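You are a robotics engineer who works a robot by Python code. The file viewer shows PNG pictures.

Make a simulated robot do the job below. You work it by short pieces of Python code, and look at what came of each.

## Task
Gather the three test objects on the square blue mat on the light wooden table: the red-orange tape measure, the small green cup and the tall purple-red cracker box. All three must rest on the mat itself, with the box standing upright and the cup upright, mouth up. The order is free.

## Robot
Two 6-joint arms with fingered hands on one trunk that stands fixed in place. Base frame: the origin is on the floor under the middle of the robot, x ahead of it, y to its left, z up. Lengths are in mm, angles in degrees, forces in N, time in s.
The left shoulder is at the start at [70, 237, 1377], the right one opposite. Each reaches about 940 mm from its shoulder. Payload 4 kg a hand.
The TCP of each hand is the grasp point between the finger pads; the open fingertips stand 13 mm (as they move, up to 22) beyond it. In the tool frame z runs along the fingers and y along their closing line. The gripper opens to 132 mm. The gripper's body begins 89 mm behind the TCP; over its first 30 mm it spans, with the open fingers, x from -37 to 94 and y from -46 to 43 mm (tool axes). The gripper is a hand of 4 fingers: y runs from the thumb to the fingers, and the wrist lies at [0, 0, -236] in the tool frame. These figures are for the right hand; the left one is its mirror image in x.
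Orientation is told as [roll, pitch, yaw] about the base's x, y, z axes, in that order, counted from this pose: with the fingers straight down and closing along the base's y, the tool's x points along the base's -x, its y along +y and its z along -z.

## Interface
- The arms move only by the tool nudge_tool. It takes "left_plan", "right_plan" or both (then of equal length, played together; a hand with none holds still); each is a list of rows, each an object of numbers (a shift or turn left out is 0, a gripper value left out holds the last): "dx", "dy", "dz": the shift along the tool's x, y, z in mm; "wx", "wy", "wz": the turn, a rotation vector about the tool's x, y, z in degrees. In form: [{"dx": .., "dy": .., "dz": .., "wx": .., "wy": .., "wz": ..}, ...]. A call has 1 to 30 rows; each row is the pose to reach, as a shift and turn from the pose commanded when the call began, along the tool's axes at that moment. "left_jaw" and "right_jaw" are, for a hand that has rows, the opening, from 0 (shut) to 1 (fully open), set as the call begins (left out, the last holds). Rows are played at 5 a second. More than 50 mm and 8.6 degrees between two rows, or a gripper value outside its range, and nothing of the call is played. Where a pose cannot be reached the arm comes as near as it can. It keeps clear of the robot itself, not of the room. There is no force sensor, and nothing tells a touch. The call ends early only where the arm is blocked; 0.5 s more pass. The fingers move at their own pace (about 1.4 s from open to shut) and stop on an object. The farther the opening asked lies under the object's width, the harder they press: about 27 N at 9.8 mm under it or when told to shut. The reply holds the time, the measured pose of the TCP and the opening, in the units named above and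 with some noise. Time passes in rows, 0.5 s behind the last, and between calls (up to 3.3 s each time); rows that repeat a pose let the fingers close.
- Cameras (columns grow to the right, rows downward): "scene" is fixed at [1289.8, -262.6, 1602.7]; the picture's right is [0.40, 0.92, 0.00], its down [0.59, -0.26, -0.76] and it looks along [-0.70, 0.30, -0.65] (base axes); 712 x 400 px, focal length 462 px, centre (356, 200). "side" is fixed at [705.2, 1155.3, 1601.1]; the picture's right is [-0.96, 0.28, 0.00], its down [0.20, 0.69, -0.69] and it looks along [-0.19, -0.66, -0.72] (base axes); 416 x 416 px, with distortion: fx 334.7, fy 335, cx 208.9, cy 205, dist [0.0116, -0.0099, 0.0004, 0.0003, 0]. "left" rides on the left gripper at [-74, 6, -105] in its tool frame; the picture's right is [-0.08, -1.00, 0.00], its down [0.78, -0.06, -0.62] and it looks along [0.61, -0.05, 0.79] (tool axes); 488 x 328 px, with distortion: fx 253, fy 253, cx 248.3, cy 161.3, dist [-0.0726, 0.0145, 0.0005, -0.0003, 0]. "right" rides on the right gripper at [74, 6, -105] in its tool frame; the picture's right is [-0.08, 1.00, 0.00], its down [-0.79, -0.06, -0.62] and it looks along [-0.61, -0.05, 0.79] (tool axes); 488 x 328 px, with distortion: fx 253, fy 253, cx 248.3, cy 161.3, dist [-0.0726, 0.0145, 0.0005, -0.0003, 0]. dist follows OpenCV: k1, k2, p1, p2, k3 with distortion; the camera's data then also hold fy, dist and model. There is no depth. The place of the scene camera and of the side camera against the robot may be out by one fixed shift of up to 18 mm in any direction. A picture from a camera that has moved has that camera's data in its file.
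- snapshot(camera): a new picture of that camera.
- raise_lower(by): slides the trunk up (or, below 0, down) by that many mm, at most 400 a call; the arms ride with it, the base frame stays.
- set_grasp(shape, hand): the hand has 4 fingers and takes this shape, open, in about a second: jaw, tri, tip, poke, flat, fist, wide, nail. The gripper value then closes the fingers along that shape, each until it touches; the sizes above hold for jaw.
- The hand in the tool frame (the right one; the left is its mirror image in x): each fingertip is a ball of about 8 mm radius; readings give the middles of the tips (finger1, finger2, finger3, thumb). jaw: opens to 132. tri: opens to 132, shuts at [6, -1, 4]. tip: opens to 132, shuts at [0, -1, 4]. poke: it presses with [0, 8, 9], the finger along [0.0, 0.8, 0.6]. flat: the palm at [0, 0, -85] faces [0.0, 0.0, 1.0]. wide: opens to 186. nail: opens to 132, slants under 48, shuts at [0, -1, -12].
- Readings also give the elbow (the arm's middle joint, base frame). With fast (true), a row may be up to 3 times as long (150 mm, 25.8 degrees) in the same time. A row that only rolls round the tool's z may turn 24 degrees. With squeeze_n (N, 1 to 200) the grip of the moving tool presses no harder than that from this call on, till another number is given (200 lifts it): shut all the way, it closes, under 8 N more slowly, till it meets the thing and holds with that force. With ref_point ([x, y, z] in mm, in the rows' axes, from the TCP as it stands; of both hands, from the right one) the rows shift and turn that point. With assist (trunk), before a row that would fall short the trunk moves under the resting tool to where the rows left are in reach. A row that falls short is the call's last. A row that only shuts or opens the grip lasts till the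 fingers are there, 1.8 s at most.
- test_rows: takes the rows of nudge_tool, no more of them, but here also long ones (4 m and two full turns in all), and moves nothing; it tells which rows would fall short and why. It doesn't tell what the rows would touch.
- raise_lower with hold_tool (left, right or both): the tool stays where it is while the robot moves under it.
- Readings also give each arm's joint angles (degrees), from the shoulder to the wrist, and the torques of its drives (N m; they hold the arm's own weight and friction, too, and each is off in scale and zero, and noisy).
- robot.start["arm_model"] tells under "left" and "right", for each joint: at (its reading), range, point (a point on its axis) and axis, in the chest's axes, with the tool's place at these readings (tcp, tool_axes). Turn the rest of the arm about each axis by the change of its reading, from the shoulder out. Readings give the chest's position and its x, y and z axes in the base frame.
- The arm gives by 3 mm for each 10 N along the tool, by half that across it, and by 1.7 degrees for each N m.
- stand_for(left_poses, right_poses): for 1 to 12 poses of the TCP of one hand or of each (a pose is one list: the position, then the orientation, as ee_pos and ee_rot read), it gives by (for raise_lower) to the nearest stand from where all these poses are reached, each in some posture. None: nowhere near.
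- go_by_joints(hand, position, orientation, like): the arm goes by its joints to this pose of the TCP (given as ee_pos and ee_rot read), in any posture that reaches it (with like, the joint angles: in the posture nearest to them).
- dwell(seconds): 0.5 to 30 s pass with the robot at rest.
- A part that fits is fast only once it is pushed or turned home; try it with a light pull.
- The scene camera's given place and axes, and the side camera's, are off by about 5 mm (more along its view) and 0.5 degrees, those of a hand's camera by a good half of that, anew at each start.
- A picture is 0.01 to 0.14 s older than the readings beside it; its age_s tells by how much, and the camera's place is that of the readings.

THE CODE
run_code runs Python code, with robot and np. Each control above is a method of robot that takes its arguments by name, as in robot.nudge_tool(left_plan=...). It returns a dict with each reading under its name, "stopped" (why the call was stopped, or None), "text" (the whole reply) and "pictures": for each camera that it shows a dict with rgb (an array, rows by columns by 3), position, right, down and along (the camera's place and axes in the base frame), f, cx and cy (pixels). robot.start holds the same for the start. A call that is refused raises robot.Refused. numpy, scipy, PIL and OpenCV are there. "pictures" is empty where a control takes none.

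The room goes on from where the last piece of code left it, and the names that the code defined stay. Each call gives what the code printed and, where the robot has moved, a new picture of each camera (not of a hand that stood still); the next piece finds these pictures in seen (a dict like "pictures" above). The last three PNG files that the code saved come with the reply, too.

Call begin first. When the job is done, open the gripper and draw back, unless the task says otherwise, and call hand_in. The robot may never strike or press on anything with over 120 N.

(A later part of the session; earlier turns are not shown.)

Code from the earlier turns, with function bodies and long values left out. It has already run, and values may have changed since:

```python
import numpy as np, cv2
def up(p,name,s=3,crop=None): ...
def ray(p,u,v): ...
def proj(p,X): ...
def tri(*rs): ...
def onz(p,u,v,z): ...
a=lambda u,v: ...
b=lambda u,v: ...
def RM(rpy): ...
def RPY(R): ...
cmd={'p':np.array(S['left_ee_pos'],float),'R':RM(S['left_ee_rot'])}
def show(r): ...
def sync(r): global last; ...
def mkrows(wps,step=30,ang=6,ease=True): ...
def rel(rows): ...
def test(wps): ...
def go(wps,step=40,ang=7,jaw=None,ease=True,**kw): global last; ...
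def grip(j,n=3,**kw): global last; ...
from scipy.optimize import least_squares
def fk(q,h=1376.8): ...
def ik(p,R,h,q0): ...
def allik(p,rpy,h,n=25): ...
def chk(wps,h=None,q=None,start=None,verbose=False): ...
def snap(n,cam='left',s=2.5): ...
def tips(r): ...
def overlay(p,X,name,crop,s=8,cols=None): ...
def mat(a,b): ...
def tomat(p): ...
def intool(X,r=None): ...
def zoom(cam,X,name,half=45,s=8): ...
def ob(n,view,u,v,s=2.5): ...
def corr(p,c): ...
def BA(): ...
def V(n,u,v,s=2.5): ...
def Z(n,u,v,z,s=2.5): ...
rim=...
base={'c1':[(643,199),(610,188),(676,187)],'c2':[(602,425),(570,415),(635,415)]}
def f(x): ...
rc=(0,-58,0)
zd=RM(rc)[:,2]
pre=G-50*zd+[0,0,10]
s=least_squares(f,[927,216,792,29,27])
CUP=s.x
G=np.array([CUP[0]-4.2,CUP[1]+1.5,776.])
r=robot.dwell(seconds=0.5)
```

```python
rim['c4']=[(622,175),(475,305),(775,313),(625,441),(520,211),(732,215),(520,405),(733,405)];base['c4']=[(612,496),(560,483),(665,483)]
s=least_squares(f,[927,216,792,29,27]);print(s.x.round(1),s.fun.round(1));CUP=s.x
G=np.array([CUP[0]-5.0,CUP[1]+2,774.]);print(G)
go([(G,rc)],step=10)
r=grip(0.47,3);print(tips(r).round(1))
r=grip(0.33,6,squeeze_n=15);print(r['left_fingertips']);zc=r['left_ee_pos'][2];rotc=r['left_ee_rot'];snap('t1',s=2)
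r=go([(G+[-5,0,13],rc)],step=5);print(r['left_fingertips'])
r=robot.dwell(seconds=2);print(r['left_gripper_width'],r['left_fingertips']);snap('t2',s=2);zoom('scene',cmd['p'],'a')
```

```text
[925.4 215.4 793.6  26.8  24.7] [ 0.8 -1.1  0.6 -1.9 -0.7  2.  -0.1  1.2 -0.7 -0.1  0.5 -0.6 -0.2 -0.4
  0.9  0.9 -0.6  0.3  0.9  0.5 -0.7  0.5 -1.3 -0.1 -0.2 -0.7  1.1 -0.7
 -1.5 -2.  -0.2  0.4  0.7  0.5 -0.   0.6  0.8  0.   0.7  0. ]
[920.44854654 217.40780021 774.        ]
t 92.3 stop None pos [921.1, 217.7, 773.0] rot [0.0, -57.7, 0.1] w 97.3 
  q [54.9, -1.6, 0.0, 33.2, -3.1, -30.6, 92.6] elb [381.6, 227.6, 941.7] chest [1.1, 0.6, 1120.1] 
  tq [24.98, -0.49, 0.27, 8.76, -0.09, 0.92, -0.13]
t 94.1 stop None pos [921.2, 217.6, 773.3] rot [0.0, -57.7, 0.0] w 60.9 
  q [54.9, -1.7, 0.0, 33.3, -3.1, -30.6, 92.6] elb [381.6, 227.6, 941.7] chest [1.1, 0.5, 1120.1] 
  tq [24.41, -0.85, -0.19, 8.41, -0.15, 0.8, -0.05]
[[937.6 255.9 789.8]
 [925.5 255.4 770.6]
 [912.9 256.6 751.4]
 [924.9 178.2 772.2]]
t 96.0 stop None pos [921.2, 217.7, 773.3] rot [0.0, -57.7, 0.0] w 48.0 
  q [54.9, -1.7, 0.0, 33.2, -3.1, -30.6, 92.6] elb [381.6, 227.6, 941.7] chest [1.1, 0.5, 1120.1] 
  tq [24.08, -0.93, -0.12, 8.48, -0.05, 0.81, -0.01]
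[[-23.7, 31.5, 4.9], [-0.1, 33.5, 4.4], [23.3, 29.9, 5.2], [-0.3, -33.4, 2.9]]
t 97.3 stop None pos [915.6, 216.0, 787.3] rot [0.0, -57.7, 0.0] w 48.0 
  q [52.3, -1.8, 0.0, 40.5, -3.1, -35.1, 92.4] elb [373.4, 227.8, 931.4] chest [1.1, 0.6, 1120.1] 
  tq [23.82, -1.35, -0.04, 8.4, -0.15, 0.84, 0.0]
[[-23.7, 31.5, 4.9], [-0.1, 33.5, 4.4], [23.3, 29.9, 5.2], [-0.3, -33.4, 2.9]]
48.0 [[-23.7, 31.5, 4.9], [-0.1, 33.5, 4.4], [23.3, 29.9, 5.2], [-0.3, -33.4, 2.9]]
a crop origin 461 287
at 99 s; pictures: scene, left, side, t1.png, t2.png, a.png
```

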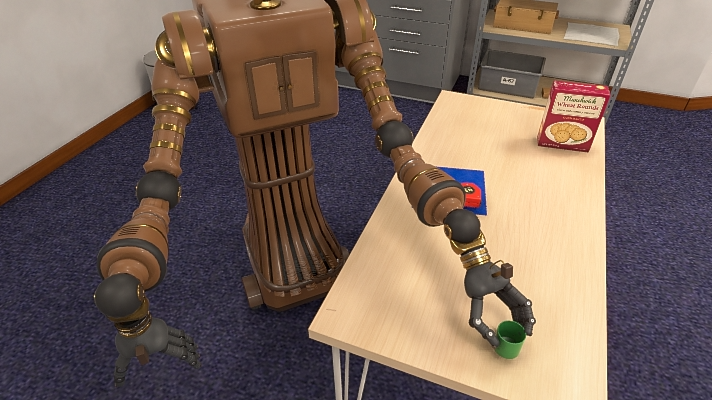

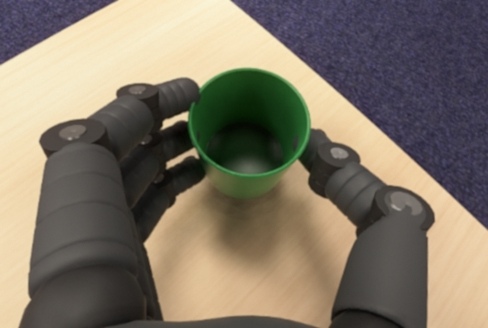

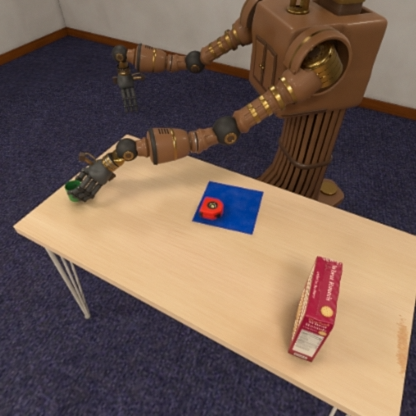

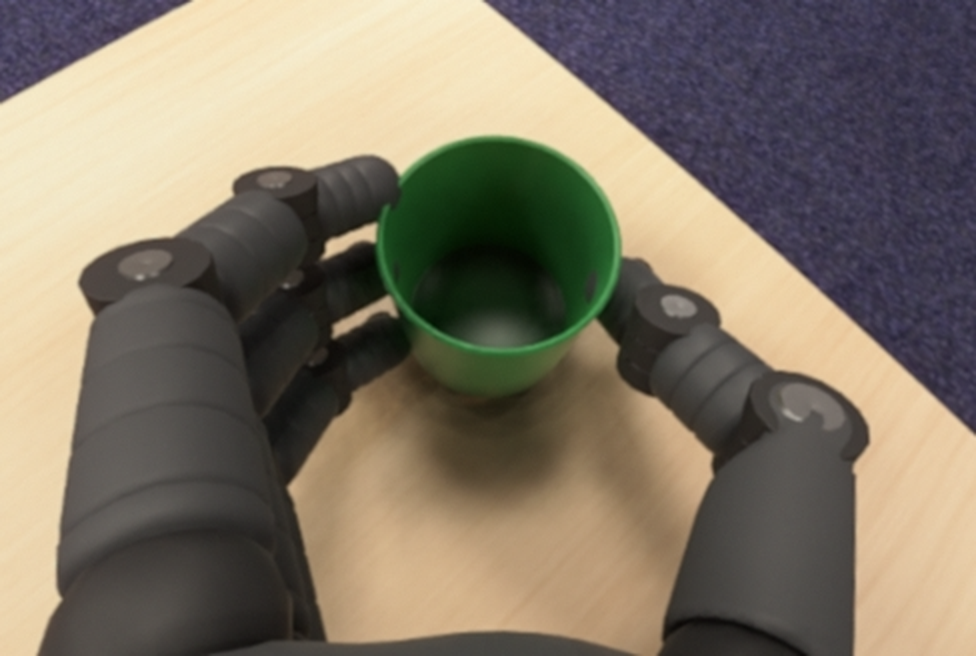

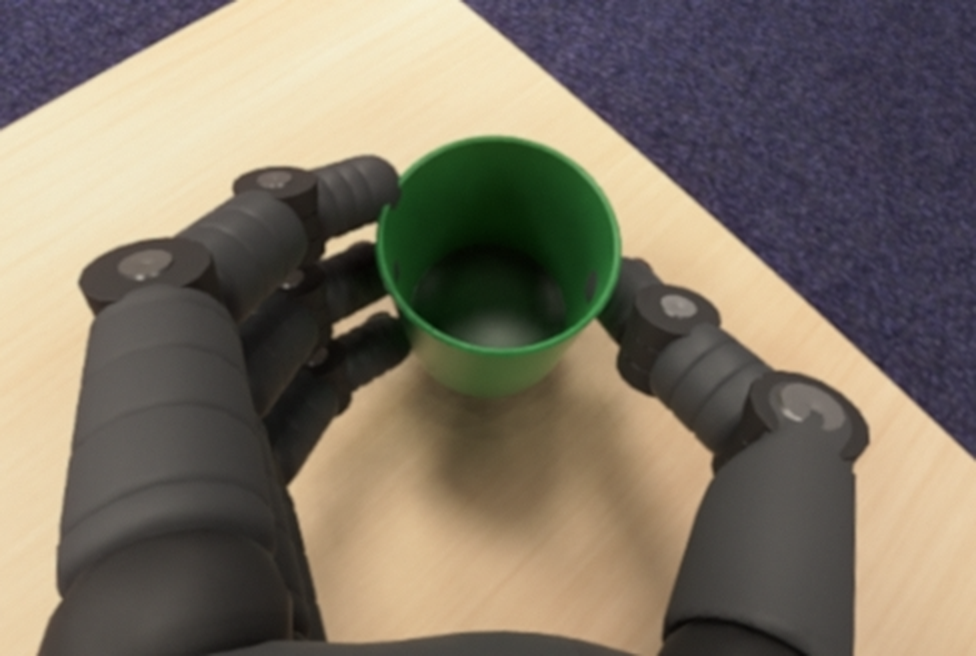

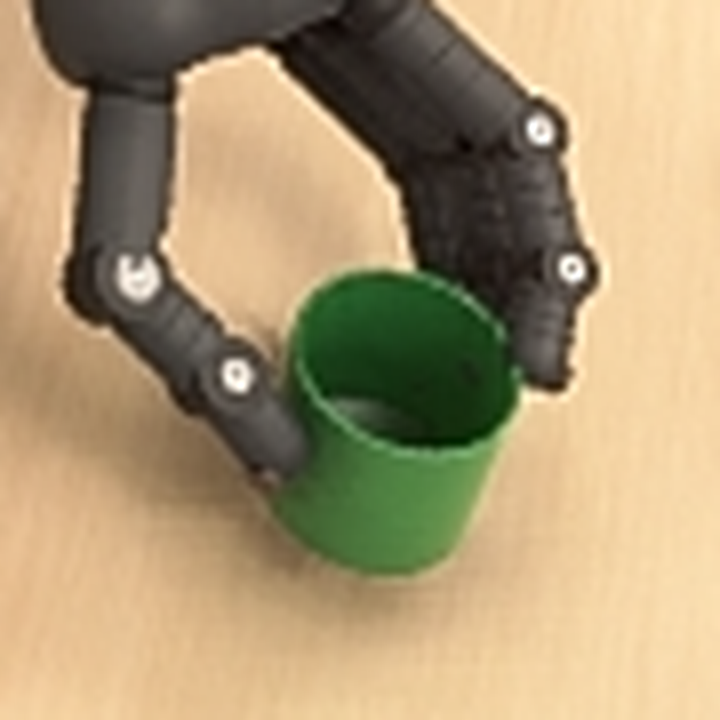

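```python
A_=((835,228,790),rc);B_=((700,250,790),(0,-58,5));tc=mat(-50,47)-4.2*np.array([np.cos(np.radians(15)),np.sin(np.radians(15))]);C_=((tc[0],tc[1],790),(0,-58,15));print(tc)
q=chk([A_])
q=chk([A_,B_],h=1215,q=q,start=((836,228,790),rc))
q=chk([B_,C_,((tc[0],tc[1],775),(0,-58,15))],h=1330,q=q,start=((701,250,790),(0,-58,5)))
r=go([A_],step=15);print(r['left_fingertips'])
```

```text
[422.59544668 328.34912585]
((835, 228, 790), (0, -58, 0)) q [ 35.  -1.   0.  73.  -1. -49.  90.] margin 21 err 0.0 dq 13 elbowz 843 [299. 230. 843.]
((835, 228, 790), (0, -58, 0)) q [ 33.  -1.   0.  59.  -1. -34.  91.] margin 22 err 0.0 dq 15 elbowz 933 [292. 231. 933.]
((700, 250, 790), (0, -58, 5)) q [ 10.  -1.   0.  94.  -7. -46.  97.] margin 22 err 0.0 dq 9 elbowz 867 [161. 233. 867.]
((700, 250, 790), (0, -58, 5)) q [ 10.  -0.   0.  74. -10. -26. 102.] margin 23 err 0.0 dq 20 elbowz 983 [164. 234. 983.]
((np.float64(422.59544667601153), np.float64(328.34912584702056), 790), (0, -58, 15)) q [-33.   9.   0. 111. -30. -26. 134.] margin 23 err 0.0 dq 6 elbowz 971 [ -98.  291. 1017.]
((np.float64(422.59544667601153), np.float64(328.34912584702056), 775), (0, -58, 15)) q [-32.   8.   0. 108. -32. -24. 136.] margin 31 err 0.0 dq 3 elbowz 1014 [ -94.  288. 1014.]
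t 101.4 stop None pos [834.9, 228.1, 789.0] rot [0.0, -57.7, 0.0] w 47.5 
  q [34.7, -1.0, 0.0, 72.4, -1.2, -49.4, 90.4] elb [301.6, 229.6, 844.4] chest [1.0, 0.5, 1120.1] 
  tq [20.61, -0.6, 0.17, 8.76, -0.09, 0.9, -0.12]
[[-22.8, 31.6, 4.1], [-0.1, 33.5, 4.4], [23.3, 29.9, 5.2], [0.4, -33.3, 4.4]]
at 101 s; pictures: scene, left, side
```

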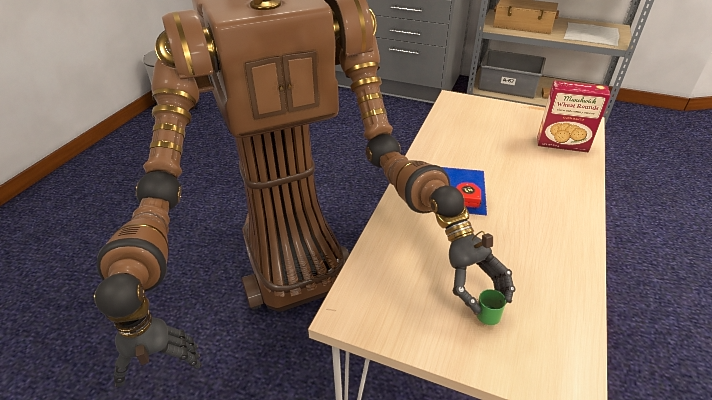

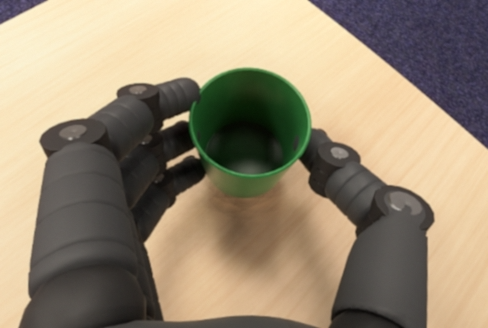

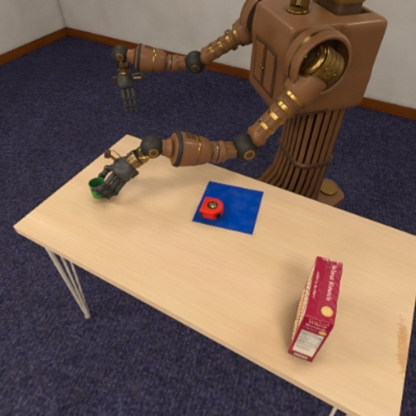

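```python
r=robot.raise_lower(by=125,hold_tool='left');sync(r);show(r);print(r['left_fingertips'])
if r['left_gripper_width']>45:
    r=go([((720,245,790),(0,-58,4))],step=15);print(r['left_fingertips'])
```

```text
t 104.0 stop None pos [834.8, 228.5, 788.8] rot [0.0, -57.7, 0.0] w 47.5 
  q [34.0, -0.8, 0.0, 52.6, -1.5, -29.0, 91.0] elb [295.3, 231.5, 968.1] chest [0.9, 0.4, 1246.2] 
  tq [19.45, -0.94, 0.12, 9.23, -0.03, 0.7, -0.04]
[[-22.8, 31.6, 4.1], [-0.1, 33.5, 4.4], [23.3, 29.9, 5.2], [0.4, -33.3, 4.4]]
t 106.7 stop None pos [719.9, 243.9, 790.1] rot [0.2, -57.9, 3.6] w 47.5 
  q [12.4, -0.8, 0.0, 84.7, -6.1, -39.3, 96.0] elb [176.6, 232.2, 903.7] chest [0.8, 0.4, 1246.2] 
  tq [14.57, -0.86, -0.17, 8.77, -0.19, 0.92, 0.01]
[[-22.8, 31.6, 4.1], [-0.1, 33.5, 4.4], [23.3, 29.9, 5.2], [0.4, -33.3, 4.4]]
at 107 s; pictures: scene, right, left, side
```

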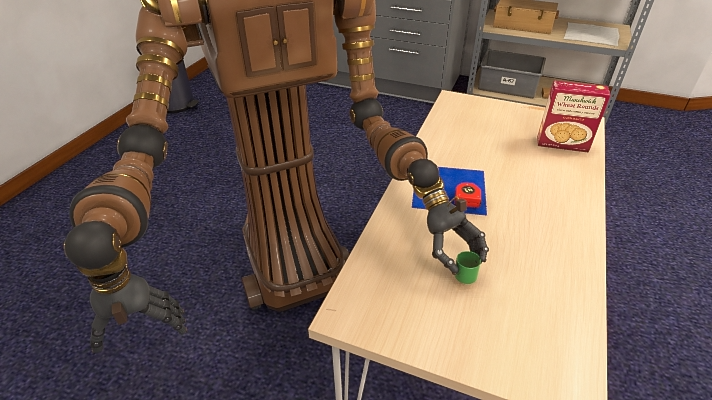

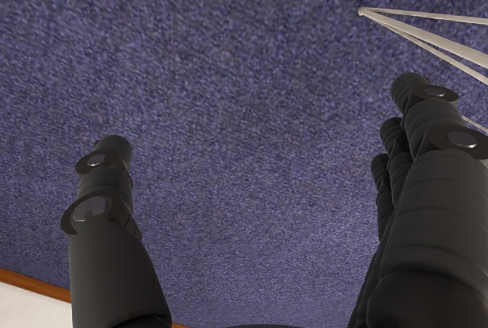

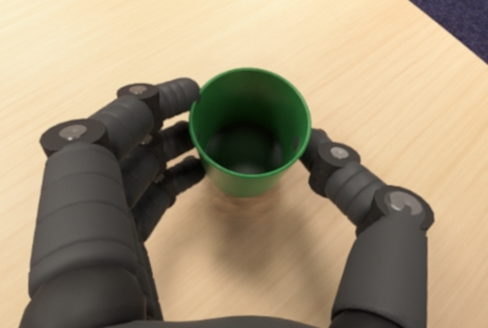

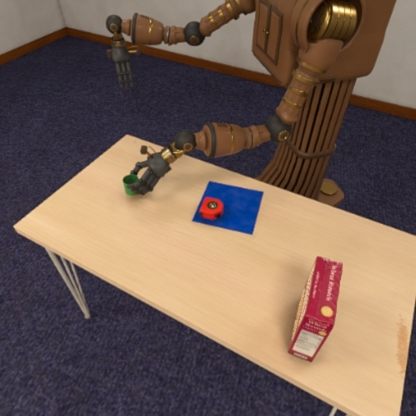

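```python
yw=20;tc=mat(-50,47)-4.2*np.array([np.cos(np.radians(yw)),np.sin(np.radians(yw))])
W=[((470,270,790),(0,-58,10)),((tc[0],tc[1],790),(0,-58,yw))]
W2=W+[((tc[0],tc[1],775),(0,-58,yw)),((tc[0]-20,tc[1]-8,860),(0,-58,yw))]
chk(W2);chk(W2,h=1320);test(W2)
```

```text
((470, 270, 790), (0, -58, 10)) q [-28.  -0.   0. 123. -14. -38. 106.] margin 21 err 0.0 dq 6 elbowz 887 [-70. 234. 915.]
((np.float64(422.70562613912483), np.float64(327.9996812344833), 790), (0, -58, 20)) q [-35.   7.   0. 127. -26. -41. 129.] margin 17 err 0.0 dq 8 elbowz 921 [-107.  282.  936.]
((np.float64(422.70562613912483), np.float64(327.9996812344833), 775), (0, -58, 20)) q [-35.   7.   0. 124. -28. -39. 130.] margin 20 err 0.0 dq 3 elbowz 935 [-106.  279.  935.]
((np.float64(402.70562613912483), np.float64(319.9996812344833), 860), (0, -58, 20)) q [-38.   7.   0. 140. -23. -50. 124.] margin 4 err 0.0 dq 5 elbowz 940 [-125.  282.  947.]
((470, 270, 790), (0, -58, 10)) q [-27.  -0.   0. 110. -19. -27. 112.] margin 22 err 0.0 dq 11 elbowz 961 [-63. 235. 986.]
((np.float64(422.70562613912483), np.float64(327.9996812344833), 790), (0, -58, 20)) q [-33.   5.   0. 113. -35. -30. 137.] margin 24 err 0.0 dq 9 elbowz 991 [ -97.  269. 1003.]
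((np.float64(422.70562613912483), np.float64(327.9996812344833), 775), (0, -58, 20)) q [-32.   5.   0. 110. -37. -28. 140.] margin 28 err 0.0 dq 3 elbowz 1001 [ -93.  267. 1001.]
((np.float64(402.70562613912483), np.float64(319.9996812344833), 860), (0, -58, 20)) q [-38.   5.   0. 128. -29. -38. 129.] margin 16 err 0.0 dq 6 elbowz 1008 [-126.  267. 1020.]
every row is in reach
left fingertips at the last pose, as now bent (base frame): [[407.0, 354.0, 875.0], [395.0, 352.0, 856.0], [385.0, 345.0, 836.0], [417.0, 290.0, 857.0]]
at 107 s; pictures: scene, side
```

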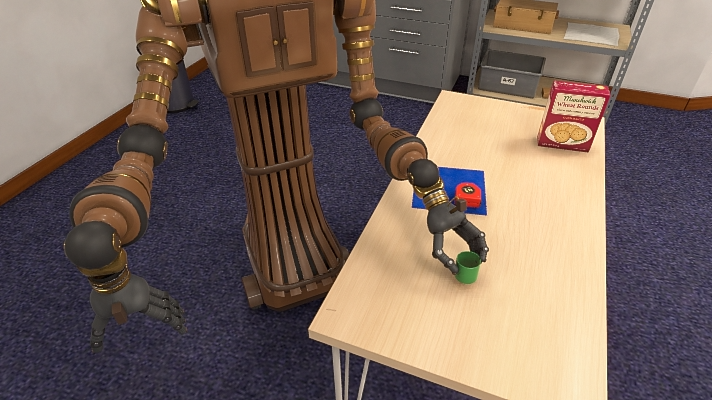

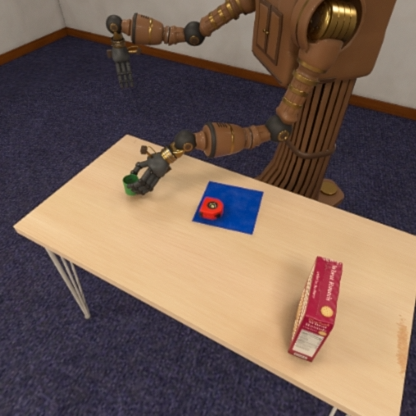

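```python
r=robot.raise_lower(by=60,hold_tool='left');sync(r);show(r)
yw=14;tc=mat(-50,47)-4.2*np.array([np.cos(np.radians(yw)),np.sin(np.radians(yw))])
if r['left_gripper_width']>45:
    r=go([((470,272,790),(0,-58,8))],step=18)
if r['left_gripper_width']>45:
    r=go([((tc[0],tc[1],790),(0,-58,yw))],step=12,ang=3);print(r['left_fingertips']);snap('t3',s=2);zoom('scene',cmd['p'],'a');zoom('side',cmd['p'],'b')
```

```text
t 108.2 stop None pos [720.2, 244.4, 790.4] rot [0.2, -57.9, 3.6] w 47.5 
  q [13.0, -0.7, 0.0, 74.3, -7.6, -29.4, 98.1] elb [181.0, 231.5, 964.9] chest [0.3, 0.7, 1304.9] 
  tq [13.62, -0.42, 0.27, 8.72, -0.07, 0.76, -0.03]
t 112.5 stop None pos [469.4, 271.8, 787.8] rot [-0.9, -58.4, 8.8] w 47.5 
  q [-27.5, 1.5, 0.0, 112.6, -14.3, -27.9, 108.9] elb [-67.4, 245.7, 974.0] chest [0.2, 0.6, 1304.9] 
  tq [1.5, 0.91, 0.14, 8.79, -0.23, 0.86, 0.03]
t 114.8 stop None pos [423.8, 326.7, 786.6] rot [-0.5, -58.4, 14.3] w 47.5 
  q [-34.5, 10.1, 0.0, 115.6, -26.0, -28.1, 131.3] elb [-106.6, 301.1, 996.6] chest [0.2, 0.7, 1304.9] 
  tq [-0.5, 2.17, 0.04, 9.11, -0.47, 0.64, 0.02]
[[-22.8, 31.6, 4.1], [-0.1, 33.5, 4.4], [23.3, 29.9, 5.2], [0.4, -33.3, 4.4]]
a crop origin 384 133
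b crop origin 175 138
at 115 s; pictures: scene, right, left, side, t3.png, a.png, b.png
```

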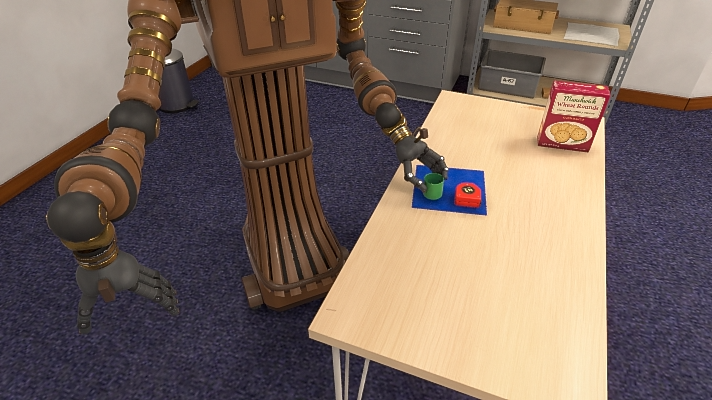

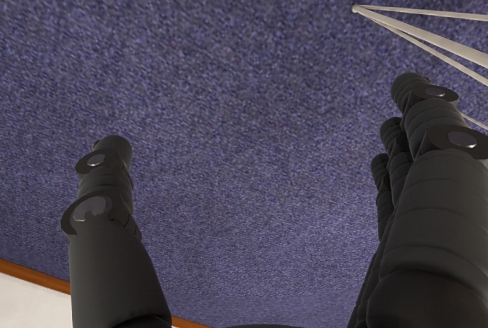

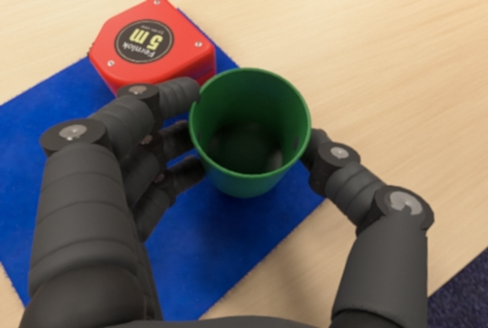

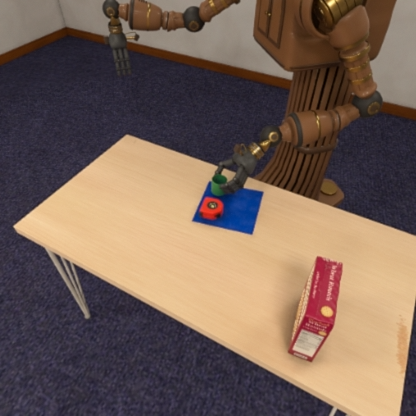

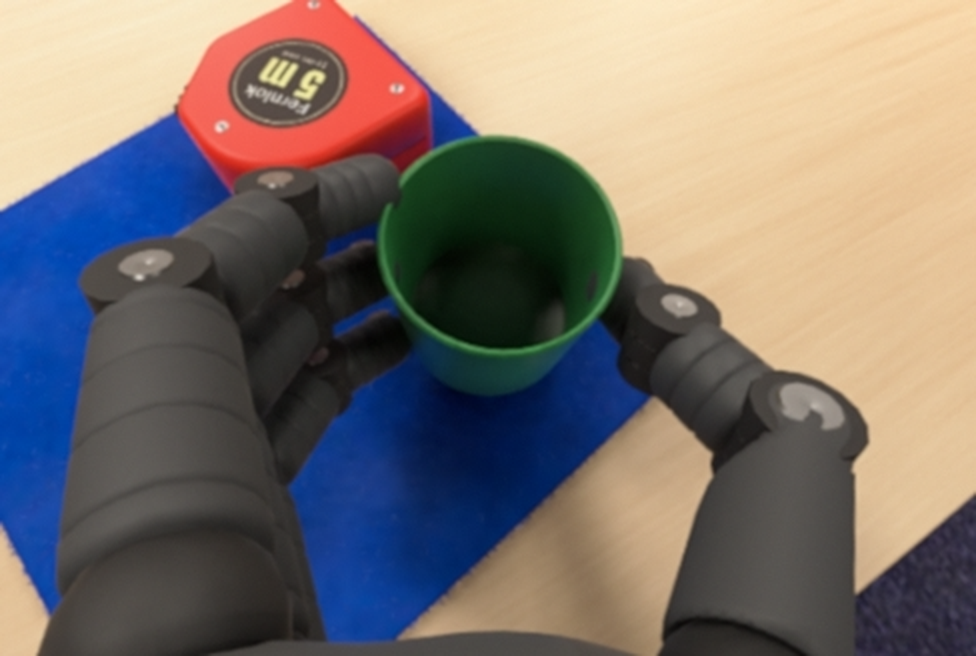

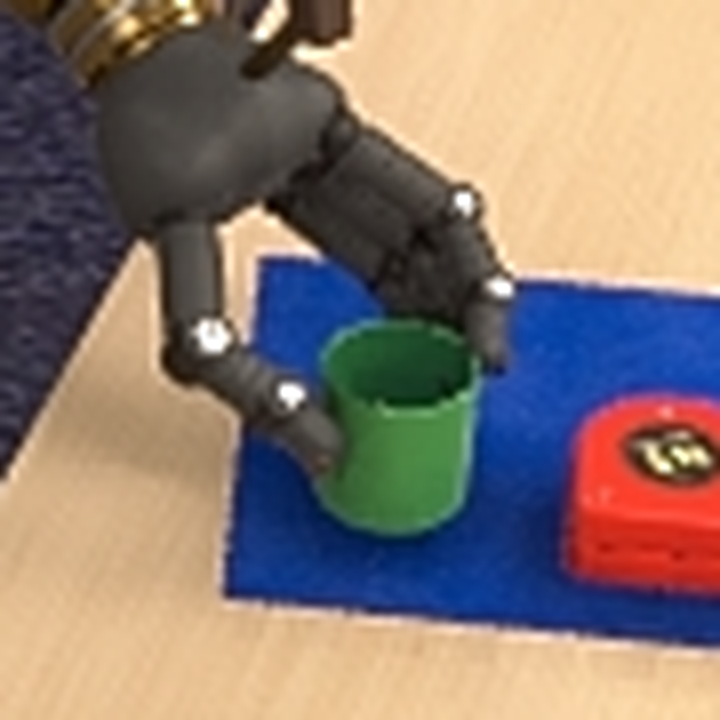

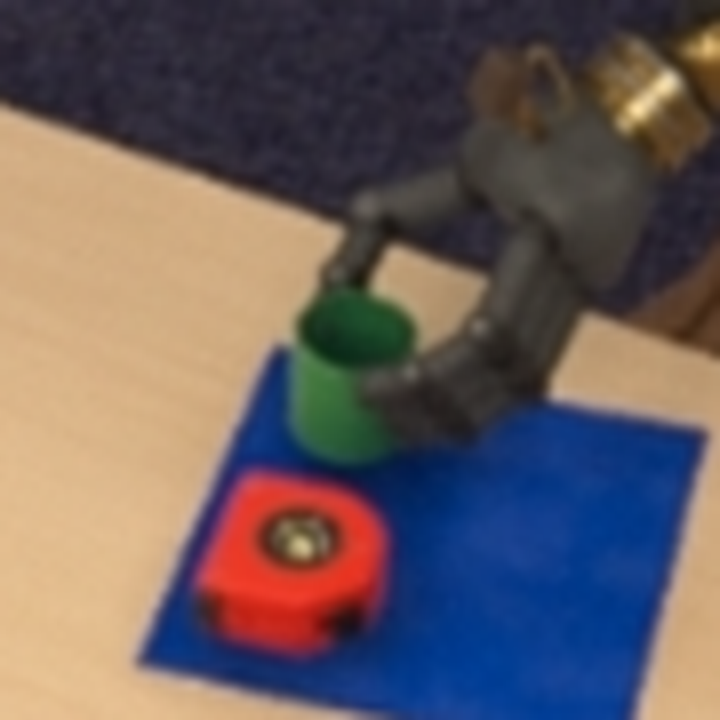

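```python
r=go([((tc[0],tc[1],781),(0,-57.6,yw))],step=4)
for i in range(3):
    e=r['left_ee_pos'][2]-774.6
    if e<0.7: break
    r=go([(cmd['p']-[0,0,min(e,4)],None)],step=2)
print(cmd['p'])
r=grip(0.45,4);r=grip(0.62,3);snap('t4',s=2);zoom('scene',cmd['p'],'a')
```

```text
t 116.0 stop None pos [423.8, 327.5, 780.0] rot [-0.6, -57.8, 14.5] w 47.5 
  q [-34.0, 10.1, 0.0, 114.5, -25.4, -28.0, 130.9] elb [-100.7, 299.5, 997.5] chest [0.3, 0.6, 1304.9] 
  tq [-0.97, 2.4, 0.0, 8.07, -0.4, 0.69, -0.02]
t 116.8 stop None pos [423.2, 327.3, 775.3] rot [-0.6, -57.8, 14.5] w 47.7 
  q [-33.9, 10.0, 0.0, 113.8, -25.9, -27.4, 131.4] elb [-104.1, 298.3, 995.3] chest [0.1, 0.5, 1305.0] 
  tq [-1.83, 1.19, 0.19, 6.98, -0.14, 0.21, 0.0]
[422.5770931  328.42009387 777.        ]
t 118.5 stop None pos [423.8, 326.9, 774.8] rot [-0.6, -57.8, 14.5] w 58.9 
  q [-33.9, 10.0, 0.0, 113.7, -25.9, -27.3, 131.4] elb [-104.1, 298.3, 995.3] chest [0.3, 0.7, 1304.9] 
  tq [-0.67, 2.14, -0.02, 8.35, -0.33, 0.6, -0.09]
t 119.7 stop None pos [423.8, 326.9, 774.8] rot [-0.6, -57.8, 14.5] w 79.9 
  q [-33.9, 10.0, 0.0, 113.7, -25.9, -27.3, 131.4] elb [-104.1, 298.3, 995.3] chest [0.3, 0.7, 1304.9] 
  tq [-0.78, 2.25, 0.33, 8.49, -0.35, 0.54, 0.0]
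a crop origin 383 137
at 120 s; pictures: scene, left, side, t4.png, a.png
```

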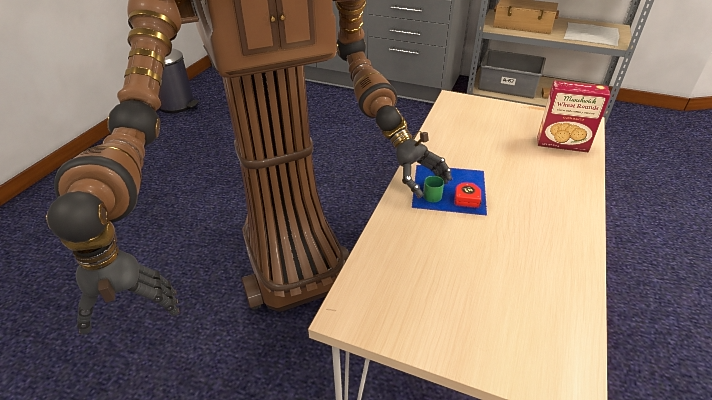

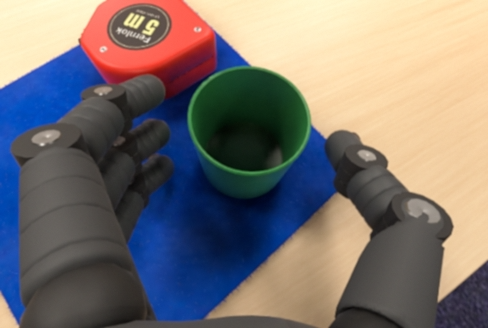

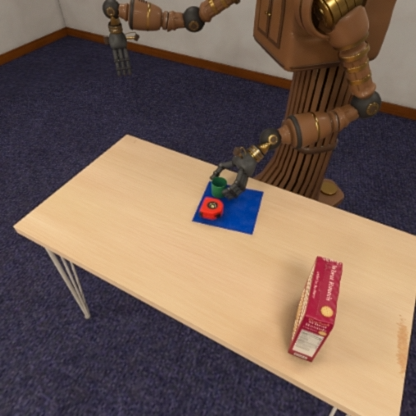

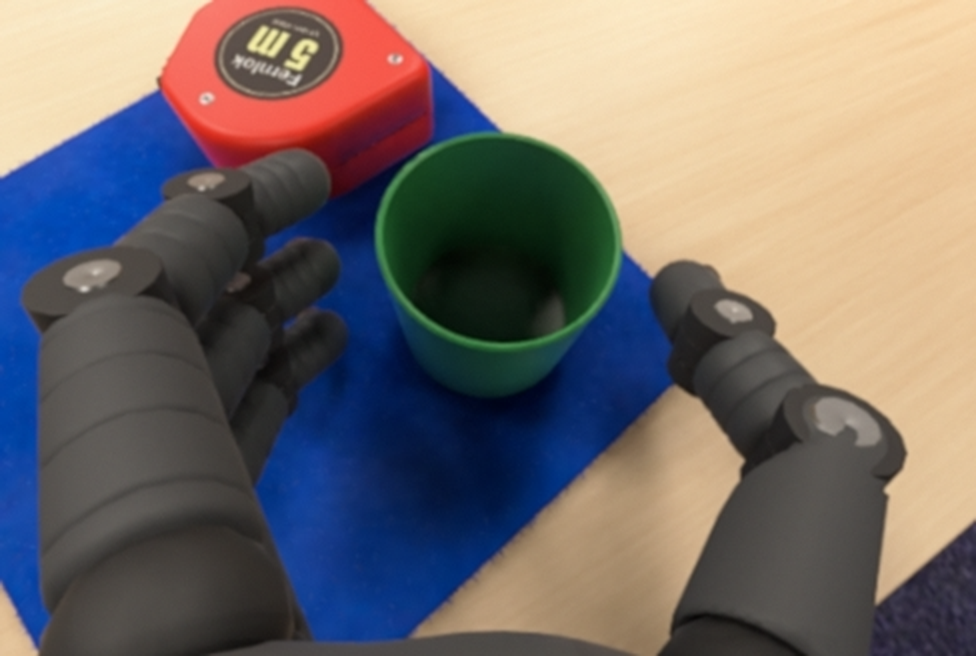

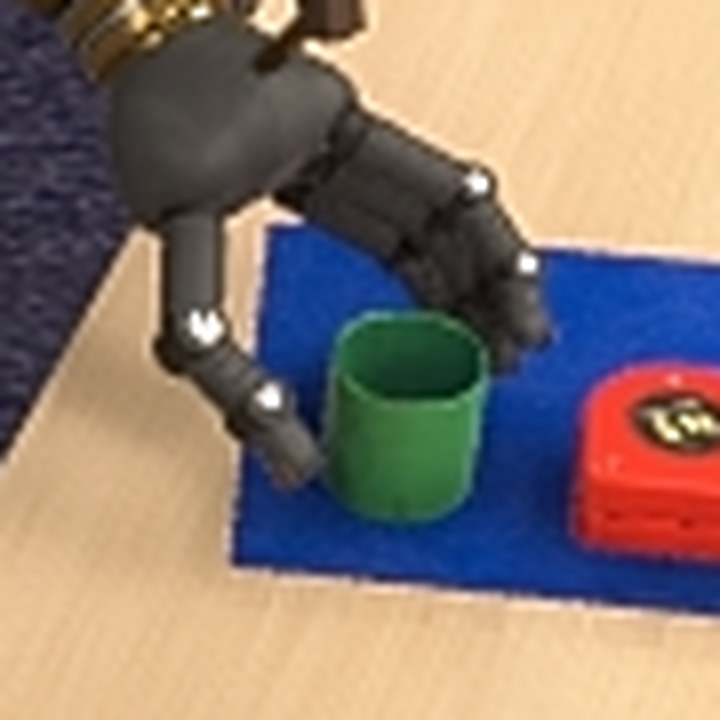

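```python
go([((tc[0]-5,tc[1],860),(0,-57.6,yw))],step=20);robot.dwell(seconds=0.5);snap('v8')
bp=np.array([368,865,905.]);bt=np.r_[mat(0,-50),907]
def Rb(yaw,tilt,flip): return (0,tilt,yaw-180) if flip else (0,-tilt,yaw)
for h in (1300,1377,1450):
  for tilt in (10,15,20,25,30):
    for flip in (0,1):
      q,e=ik(bp,RM(Rb(52,tilt,flip)),h,[-4,60,0,48,60,-54,104-180*flip])
      q2,e2=ik(bt,RM(Rb(57,tilt,flip)),h,[-20,40,0,120,24,-90,160-180*flip])
      print(h,tilt,flip,'pick %.0f'%e,q.round(0),'place %.0f'%e2,q2.round(0))
```

```text
t 121.7 stop None pos [418.5, 327.9, 857.7] rot [-0.6, -57.8, 14.5] w 80.0 
  q [-37.1, 15.2, 0.0, 128.9, -19.4, -39.8, 128.5] elb [-114.8, 332.5, 1011.6] chest [0.3, 0.6, 1304.9] 
  tq [-1.17, 2.5, 0.22, 7.78, -0.46, 0.68, -0.06]
1300 10 0 pick 0 [ 11.  71.   0.  42.  68. -73.  98.] place 16 [ -11.   53.    0.  127.   42. -104.  172.]
1300 10 1 pick 0 [ 11.  71.   0.  42.  67. -73. -82.] place 0 [-18.  66.   0. 129.  51. -91.   2.]
1300 15 0 pick 0 [ -7.  77.   0.  52.  80. -62. 105.] place 14 [ -12.   50.    0.  130.   34. -105.  172.]
1300 15 1 pick 0 [ -7.  77.   0.  51.  80. -62. -75.] place 0 [-18.  62.   0. 132.  42. -94.   2.]
1300 20 0 pick 1 [-35.  90.   0.  58. 103. -42. 109.] place 9 [ -15.   48.    0.  133.   26. -105.  172.]
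1300 20 1 pick 1 [-35.  90.   0.  58. 103. -42. -71.] place 0 [-18.  56.   0. 134.  32. -98.  -0.]
1300 25 0 pick 12 [-36.  90.   0.  59. 100. -38. 113.] place 4 [ -18.   46.    0.  135.   19. -104.  172.]
1300 25 1 pick 12 [-36.  90.   0.  59. 100. -38. -67.] place 0 [ -19.   49.    0.  136.   22. -101.   -5.]
1300 30 0 pick 21 [-38.  90.   0.  61.  95. -33. 119.] place 0 [ -20.   42.    0.  137.   10. -103.  170.]
1300 30 1 pick 21 [-38.  90.   0.  61.  95. -33. -61.] place 0 [ -20.   42.    0.  137.   10. -103.  -10.]
1377 10 0 pick 0 [ 26.  61.   0.  24.  54. -67.  87.] place 0 [-18.  47.   0. 121.  35. -92. 169.]
1377 10 1 pick 0 [ 26.  61.   0.  23.  54. -67. -93.] place 0 [-18.  47.   0. 121.  35. -92. -11.]
1377 15 0 pick 0 [  9.  64.   0.  39.  65. -61.  96.] place 0 [-19.  44.   0. 124.  26. -93. 168.]
1377 15 1 pick 0 [  9.  64.   0.  39.  65. -61. -84.] place 0 [-19.  44.   0. 124.  27. -93. -11.]
1377 20 0 pick 0 [ -3.  67.   0.  48.  70. -53. 103.] place 0 [-20.  40.   0. 125.  18. -93. 167.]
1377 20 1 pick 0 [ -3.  67.   0.  48.  70. -53. -77.] place 0 [-20.  40.   0. 125.  18. -93. -13.]
1377 25 0 pick 0 [-13.  70.   0.  54.  72. -44. 111.] place 0 [-21.  35.   0. 127.   8. -93. 165.]
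1377 25 1 pick 0 [-13.  70.   0.  54.  73. -44. -69.] place 0 [-21.  35.   0. 127.   8. -93. -15.]
1377 30 0 pick 0 [-22.  73.   0.  59.  71. -35. 120.] place 0 [-23.  30.   0. 127.  -1. -91. 162.]
1377 30 1 pick 0 [-22.  73.   0.  59.  71. -35. -60.] place 0 [-23.  30.   0. 127.  -1. -91. -18.]
1450 10 0 pick 17 [ 32.  55.   0.  10.  51. -54.  80.] place 0 [-17.  36.   0. 112.  24. -87. 160.]
1450 10 1 pick 17 [  32.   55.    0.   10.   51.  -54. -100.] place 0 [-18.  36.   0. 112.  25. -87. -20.]
1450 15 0 pick 6 [ 31.  55.   0.  10.  53. -51.  79.] place 0 [-19.  33.   0. 114.  17. -86. 160.]
1450 15 1 pick 6 [  31.   55.    0.   10.   53.  -51. -101.] place 0 [-19.  33.   0. 114.  17. -86. -20.]
1450 20 0 pick 0 [ 16.  56.   0.  26.  60. -49.  88.] place 0 [-20.  29.   0. 115.   9. -85. 160.]
1450 20 1 pick 0 [ 16.  56.   0.  25.  60. -49. -92.] place 0 [-20.  30.   0. 115.   9. -85. -20.]
1450 25 0 pick 0 [  4.  58.   0.  37.  63. -43.  97.] place 0 [-22.  26.   0. 116.   1. -83. 159.]
1450 25 1 pick 0 [  4.  58.   0.  37.  63. -43. -83.] place 0 [-22.  26.   0. 116.   1. -83. -21.]
1450 30 0 pick 0 [ -3.  58.   0.  43.  62. -36. 104.] place 0 [-23.  22.   0. 116.  -8. -80. 159.]
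1450 30 1 pick 0 [ -3.  58.   0.  43.  62. -36. -76.] place 0 [-23.  22.   0. 116.  -8. -80. -21.]
at 122 s; pictures: scene, left, side, v8.png
```

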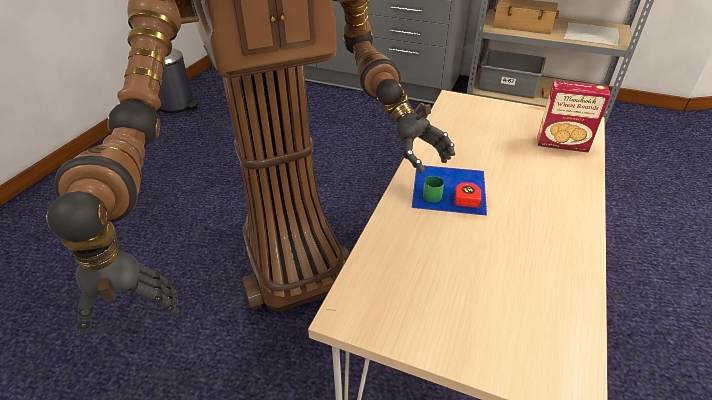

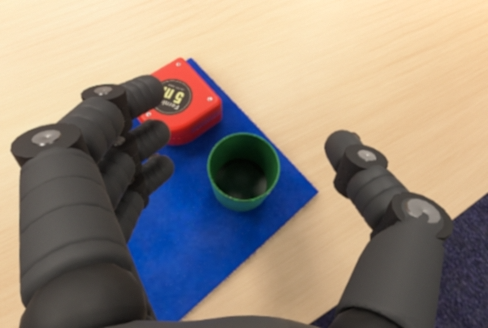

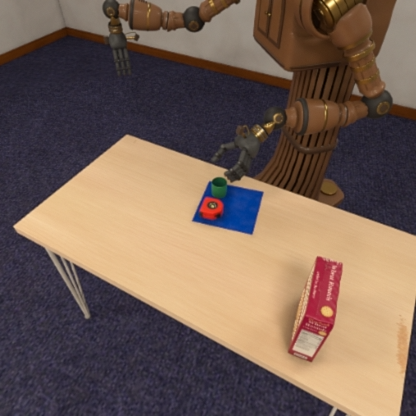

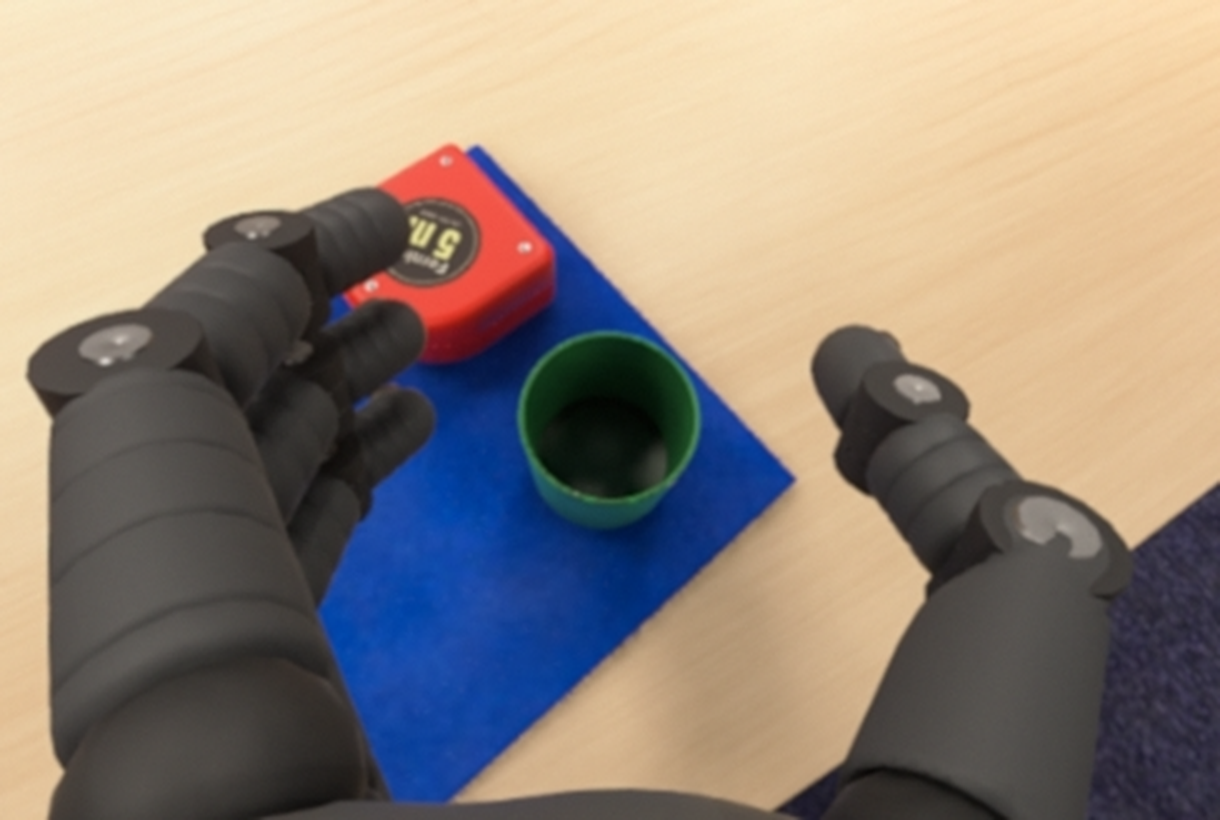

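```python
r=robot.raise_lower(by=130);sync(r);show(r)
W=[((480,520,1030),(0,-35,35)),((400,740,1040),(0,-30,52))]
W2=W+[((368,865,1010),(0,-22,52)),((368,865,905),(0,-22,52)),((368,865,922),(0,-22,52)),((340,640,922),(0,-22,56)),((*mat(0,-50),922),(0,-22,57)),((*mat(0,-50),905),(0,-22,57)),((*mat(0,-50),1000),(0,-22,57))]
chk(W2);test(W2)
```

```text
t 124.4 stop None pos [419.2, 327.5, 987.4] rot [-0.7, -57.7, 14.4] w 80.0 
  q [-37.0, 14.8, 0.0, 128.5, -19.6, -39.3, 128.3] elb [-113.2, 331.2, 1140.1] chest [0.3, 0.4, 1437.2] 
  tq [-1.77, 3.79, 0.37, 9.06, -0.36, 0.46, -0.07]
((480, 520, 1030), (0, -35, 35)) q [-18.  62.   0. 117.  26. -69. 155.] margin 15 err 0.0 dq 8 elbowz 1147 [  47.  552. 1266.]
((400, 740, 1040), (0, -30, 52)) q [-33.  90.   0.  87.  58. -48. 161.] margin 0 err 38.1 dq 10 elbowz 1323 [  96.  595. 1420.]
((368, 865, 1010), (0, -22, 52)) q [-21.  79.   0.  57.  84. -46. 112.] margin 21 err 34.0 dq 18 elbowz 1363 [  75.  589. 1363.]
((368, 865, 905), (0, -22, 52)) q [  7.  59.   0.  36.  63. -48.  95.] margin 34 err 0.0 dq 9 elbowz 1256 [ 122.  543. 1256.]
((368, 865, 922), (0, -22, 52)) q [  2.  61.   0.  41.  65. -49.  99.] margin 39 err 0.0 dq 5 elbowz 1267 [ 108.  551. 1267.]
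((340, 640, 922), (0, -22, 56)) q [-40.  77.   0.  98.  45. -48. 172.] margin 0 err 12.5 dq 13 elbowz 1281 [  41.  586. 1355.]
((np.float64(371.8729918870754), np.float64(423.81955183247425), 922), (0, -22, 57)) q [-21.  31.   0. 120.   8. -88. 162.] margin 0 err 12.9 dq 7 elbowz 1141 [ -11.  423. 1141.]
((np.float64(371.8729918870754), np.float64(423.81955183247425), 905), (0, -22, 57)) q [-21.  29.   0. 117.   7. -85. 160.] margin 12 err 0.0 dq 3 elbowz 1135 [ -13.  412. 1135.]
((np.float64(371.8729918870754), np.float64(423.81955183247425), 1000), (0, -22, 57)) q [-20.  44.   0. 130.  19. -97. 170.] margin 2 err 0.0 dq 4 elbowz 1143 [  10.  484. 1183.]
left hand would fall short: row 2, 3, 4, 5, 6, 7 (row 2: joint 6 at its end (1 is at the shoulder); short by 195.0 mm and 15.0 degrees; another posture of the arm reaches the last pose; with assist the robot looks for a place from which the rows are in reach)
left fingertips at the last pose, as now bent (base frame): [[342.0, 470.0, 1004.0], [331.0, 452.0, 995.0], [319.0, 434.0, 987.0], [414.0, 398.0, 996.0]]
at 124 s; pictures: scene, right, left, side
```

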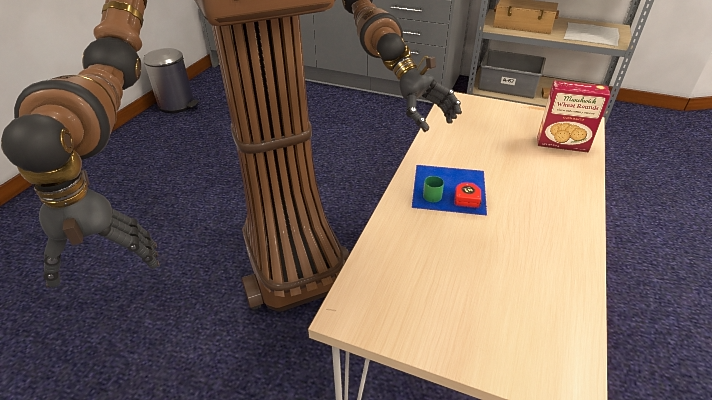

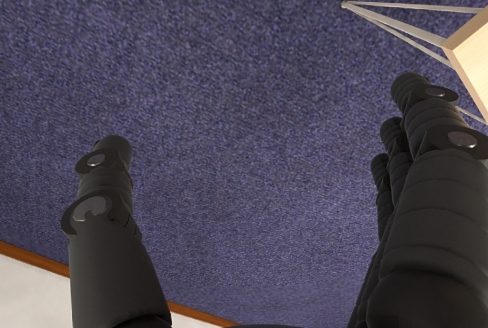

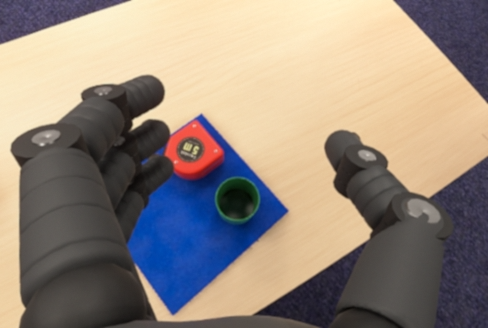

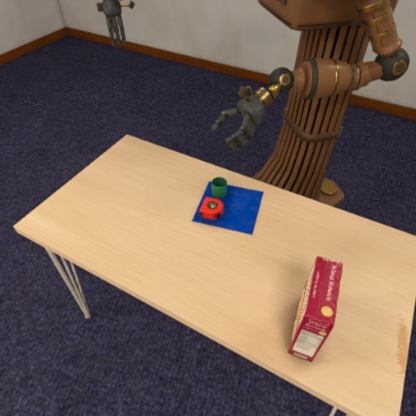

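```python
W=[((540,520,1010),(0,-25,30)),((490,760,1020),(0,-22,52)),((410,840,1020),(0,-18,52))]
W2=W+[((368,865,1000),(0,-20,52)),((368,865,905),(0,-20,52)),((368,865,922),(0,-20,52)),((460,730,922),(0,-20,54)),((*mat(200,-50),922),(0,-20,57)),((*mat(0,-50),922),(0,-20,57)),((*mat(0,-50),905),(0,-20,57)),((*mat(0,-50),985),(0,-20,57))]
chk(W2);test(W2)
```

```text
((540, 520, 1010), (0, -25, 30)) q [  3.  45.   0. 100.  31. -80. 127.] margin 16 err 0.0 dq 8 elbowz 1142 [ 113.  491. 1187.]
((490, 760, 1020), (0, -22, 52)) q [  8.  62.   0.  68.  48. -69. 125.] margin 37 err 0.0 dq 5 elbowz 1203 [ 123.  552. 1273.]
((410, 840, 1020), (0, -18, 52)) q [  1.  70.   0.  55.  67. -62. 111.] margin 48 err 0.0 dq 5 elbowz 1287 [ 102.  574. 1317.]
((368, 865, 1000), (0, -20, 52)) q [-12.  74.   0.  53.  78. -52. 108.] margin 51 err 0.0 dq 6 elbowz 1327 [  80.  581. 1335.]
((368, 865, 905), (0, -20, 52)) q [ 11.  58.   0.  32.  61. -50.  92.] margin 30 err 0.0 dq 8 elbowz 1257 [ 137.  541. 1257.]
((368, 865, 922), (0, -20, 52)) q [  7.  60.   0.  37.  64. -51.  96.] margin 35 err 0.0 dq 6 elbowz 1266 [ 121.  548. 1266.]
((460, 730, 922), (0, -20, 54)) q [  2.  54.   0.  66.  43. -62. 128.] margin 43 err 0.0 dq 8 elbowz 1230 [ 110.  528. 1230.]
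((np.float64(479.627148888448), np.float64(592.3100312339038), 922), (0, -20, 57)) q [ -1.  45.   0.  87.  28. -76. 148.] margin 24 err 0.0 dq 5 elbowz 1184 [  97.  490. 1184.]
((np.float64(371.8729918870754), np.float64(423.81955183247425), 922), (0, -20, 57)) q [-21.  33.   0. 119.  12. -88. 162.] margin 10 err 0.0 dq 6 elbowz 1145 [  -7.  432. 1145.]
((np.float64(371.8729918870754), np.float64(423.81955183247425), 905), (0, -20, 57)) q [-21.  31.   0. 117.  10. -86. 160.] margin 12 err 0.0 dq 3 elbowz 1138 [  -9.  420. 1138.]
((np.float64(371.8729918870754), np.float64(423.81955183247425), 985), (0, -20, 57)) q [-20.  43.   0. 127.  20. -95. 169.] margin 3 err 0.0 dq 5 elbowz 1149 [   9.  481. 1180.]
every row is in reach
left fingertips at the last pose, as now bent (base frame): [[342.0, 470.0, 988.0], [331.0, 451.0, 980.0], [319.0, 434.0, 972.0], [414.0, 398.0, 981.0]]
at 124 s; pictures: scene, side
```

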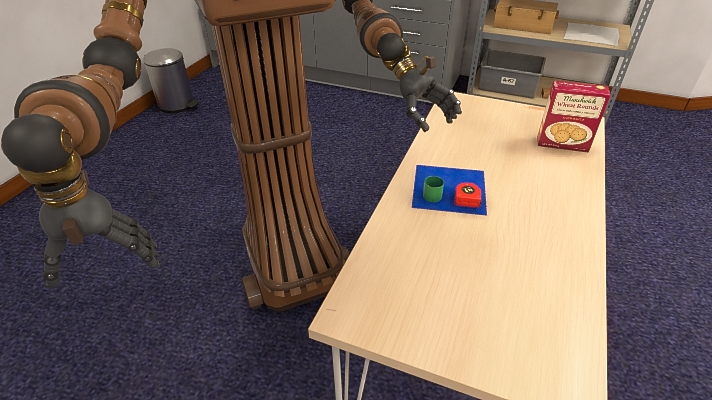

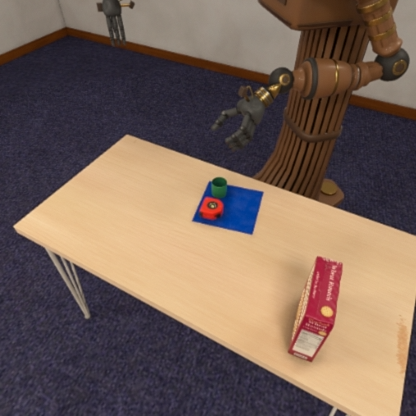

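```python
go([((540,520,1010),(0,-25,30)),((490,760,1030),(0,-22,70))],jaw=1.0);robot.dwell(seconds=0.5);snap('b1')
go([((400,880,1040),(0,-20,52))],step=30);robot.dwell(seconds=0.5);snap('b2')
```

```text
t 128.7 stop None pos [488.2, 761.5, 1028.5] rot [0.1, -21.9, 70.4] w 131.6 
  q [13.1, 58.3, 0.0, 67.4, 38.5, -77.1, 143.2] elb [141.3, 543.9, 1258.6] chest [0.3, 0.5, 1437.2] 
  tq [10.66, 20.2, 0.18, 4.77, -0.31, 0.24, -0.07]
t 131.1 stop None pos [397.1, 880.1, 1040.7] rot [-0.1, -20.2, 52.5] w 131.6 
  q [3.0, 72.0, 0.0, 48.5, 69.5, -60.8, 104.4] elb [109.3, 580.5, 1327.8] chest [0.1, 0.7, 1437.2] 
  tq [6.79, 24.9, 0.06, 2.21, -0.24, 0.19, -0.02]
at 132 s; pictures: scene, left, side, b1.png, b2.png
```

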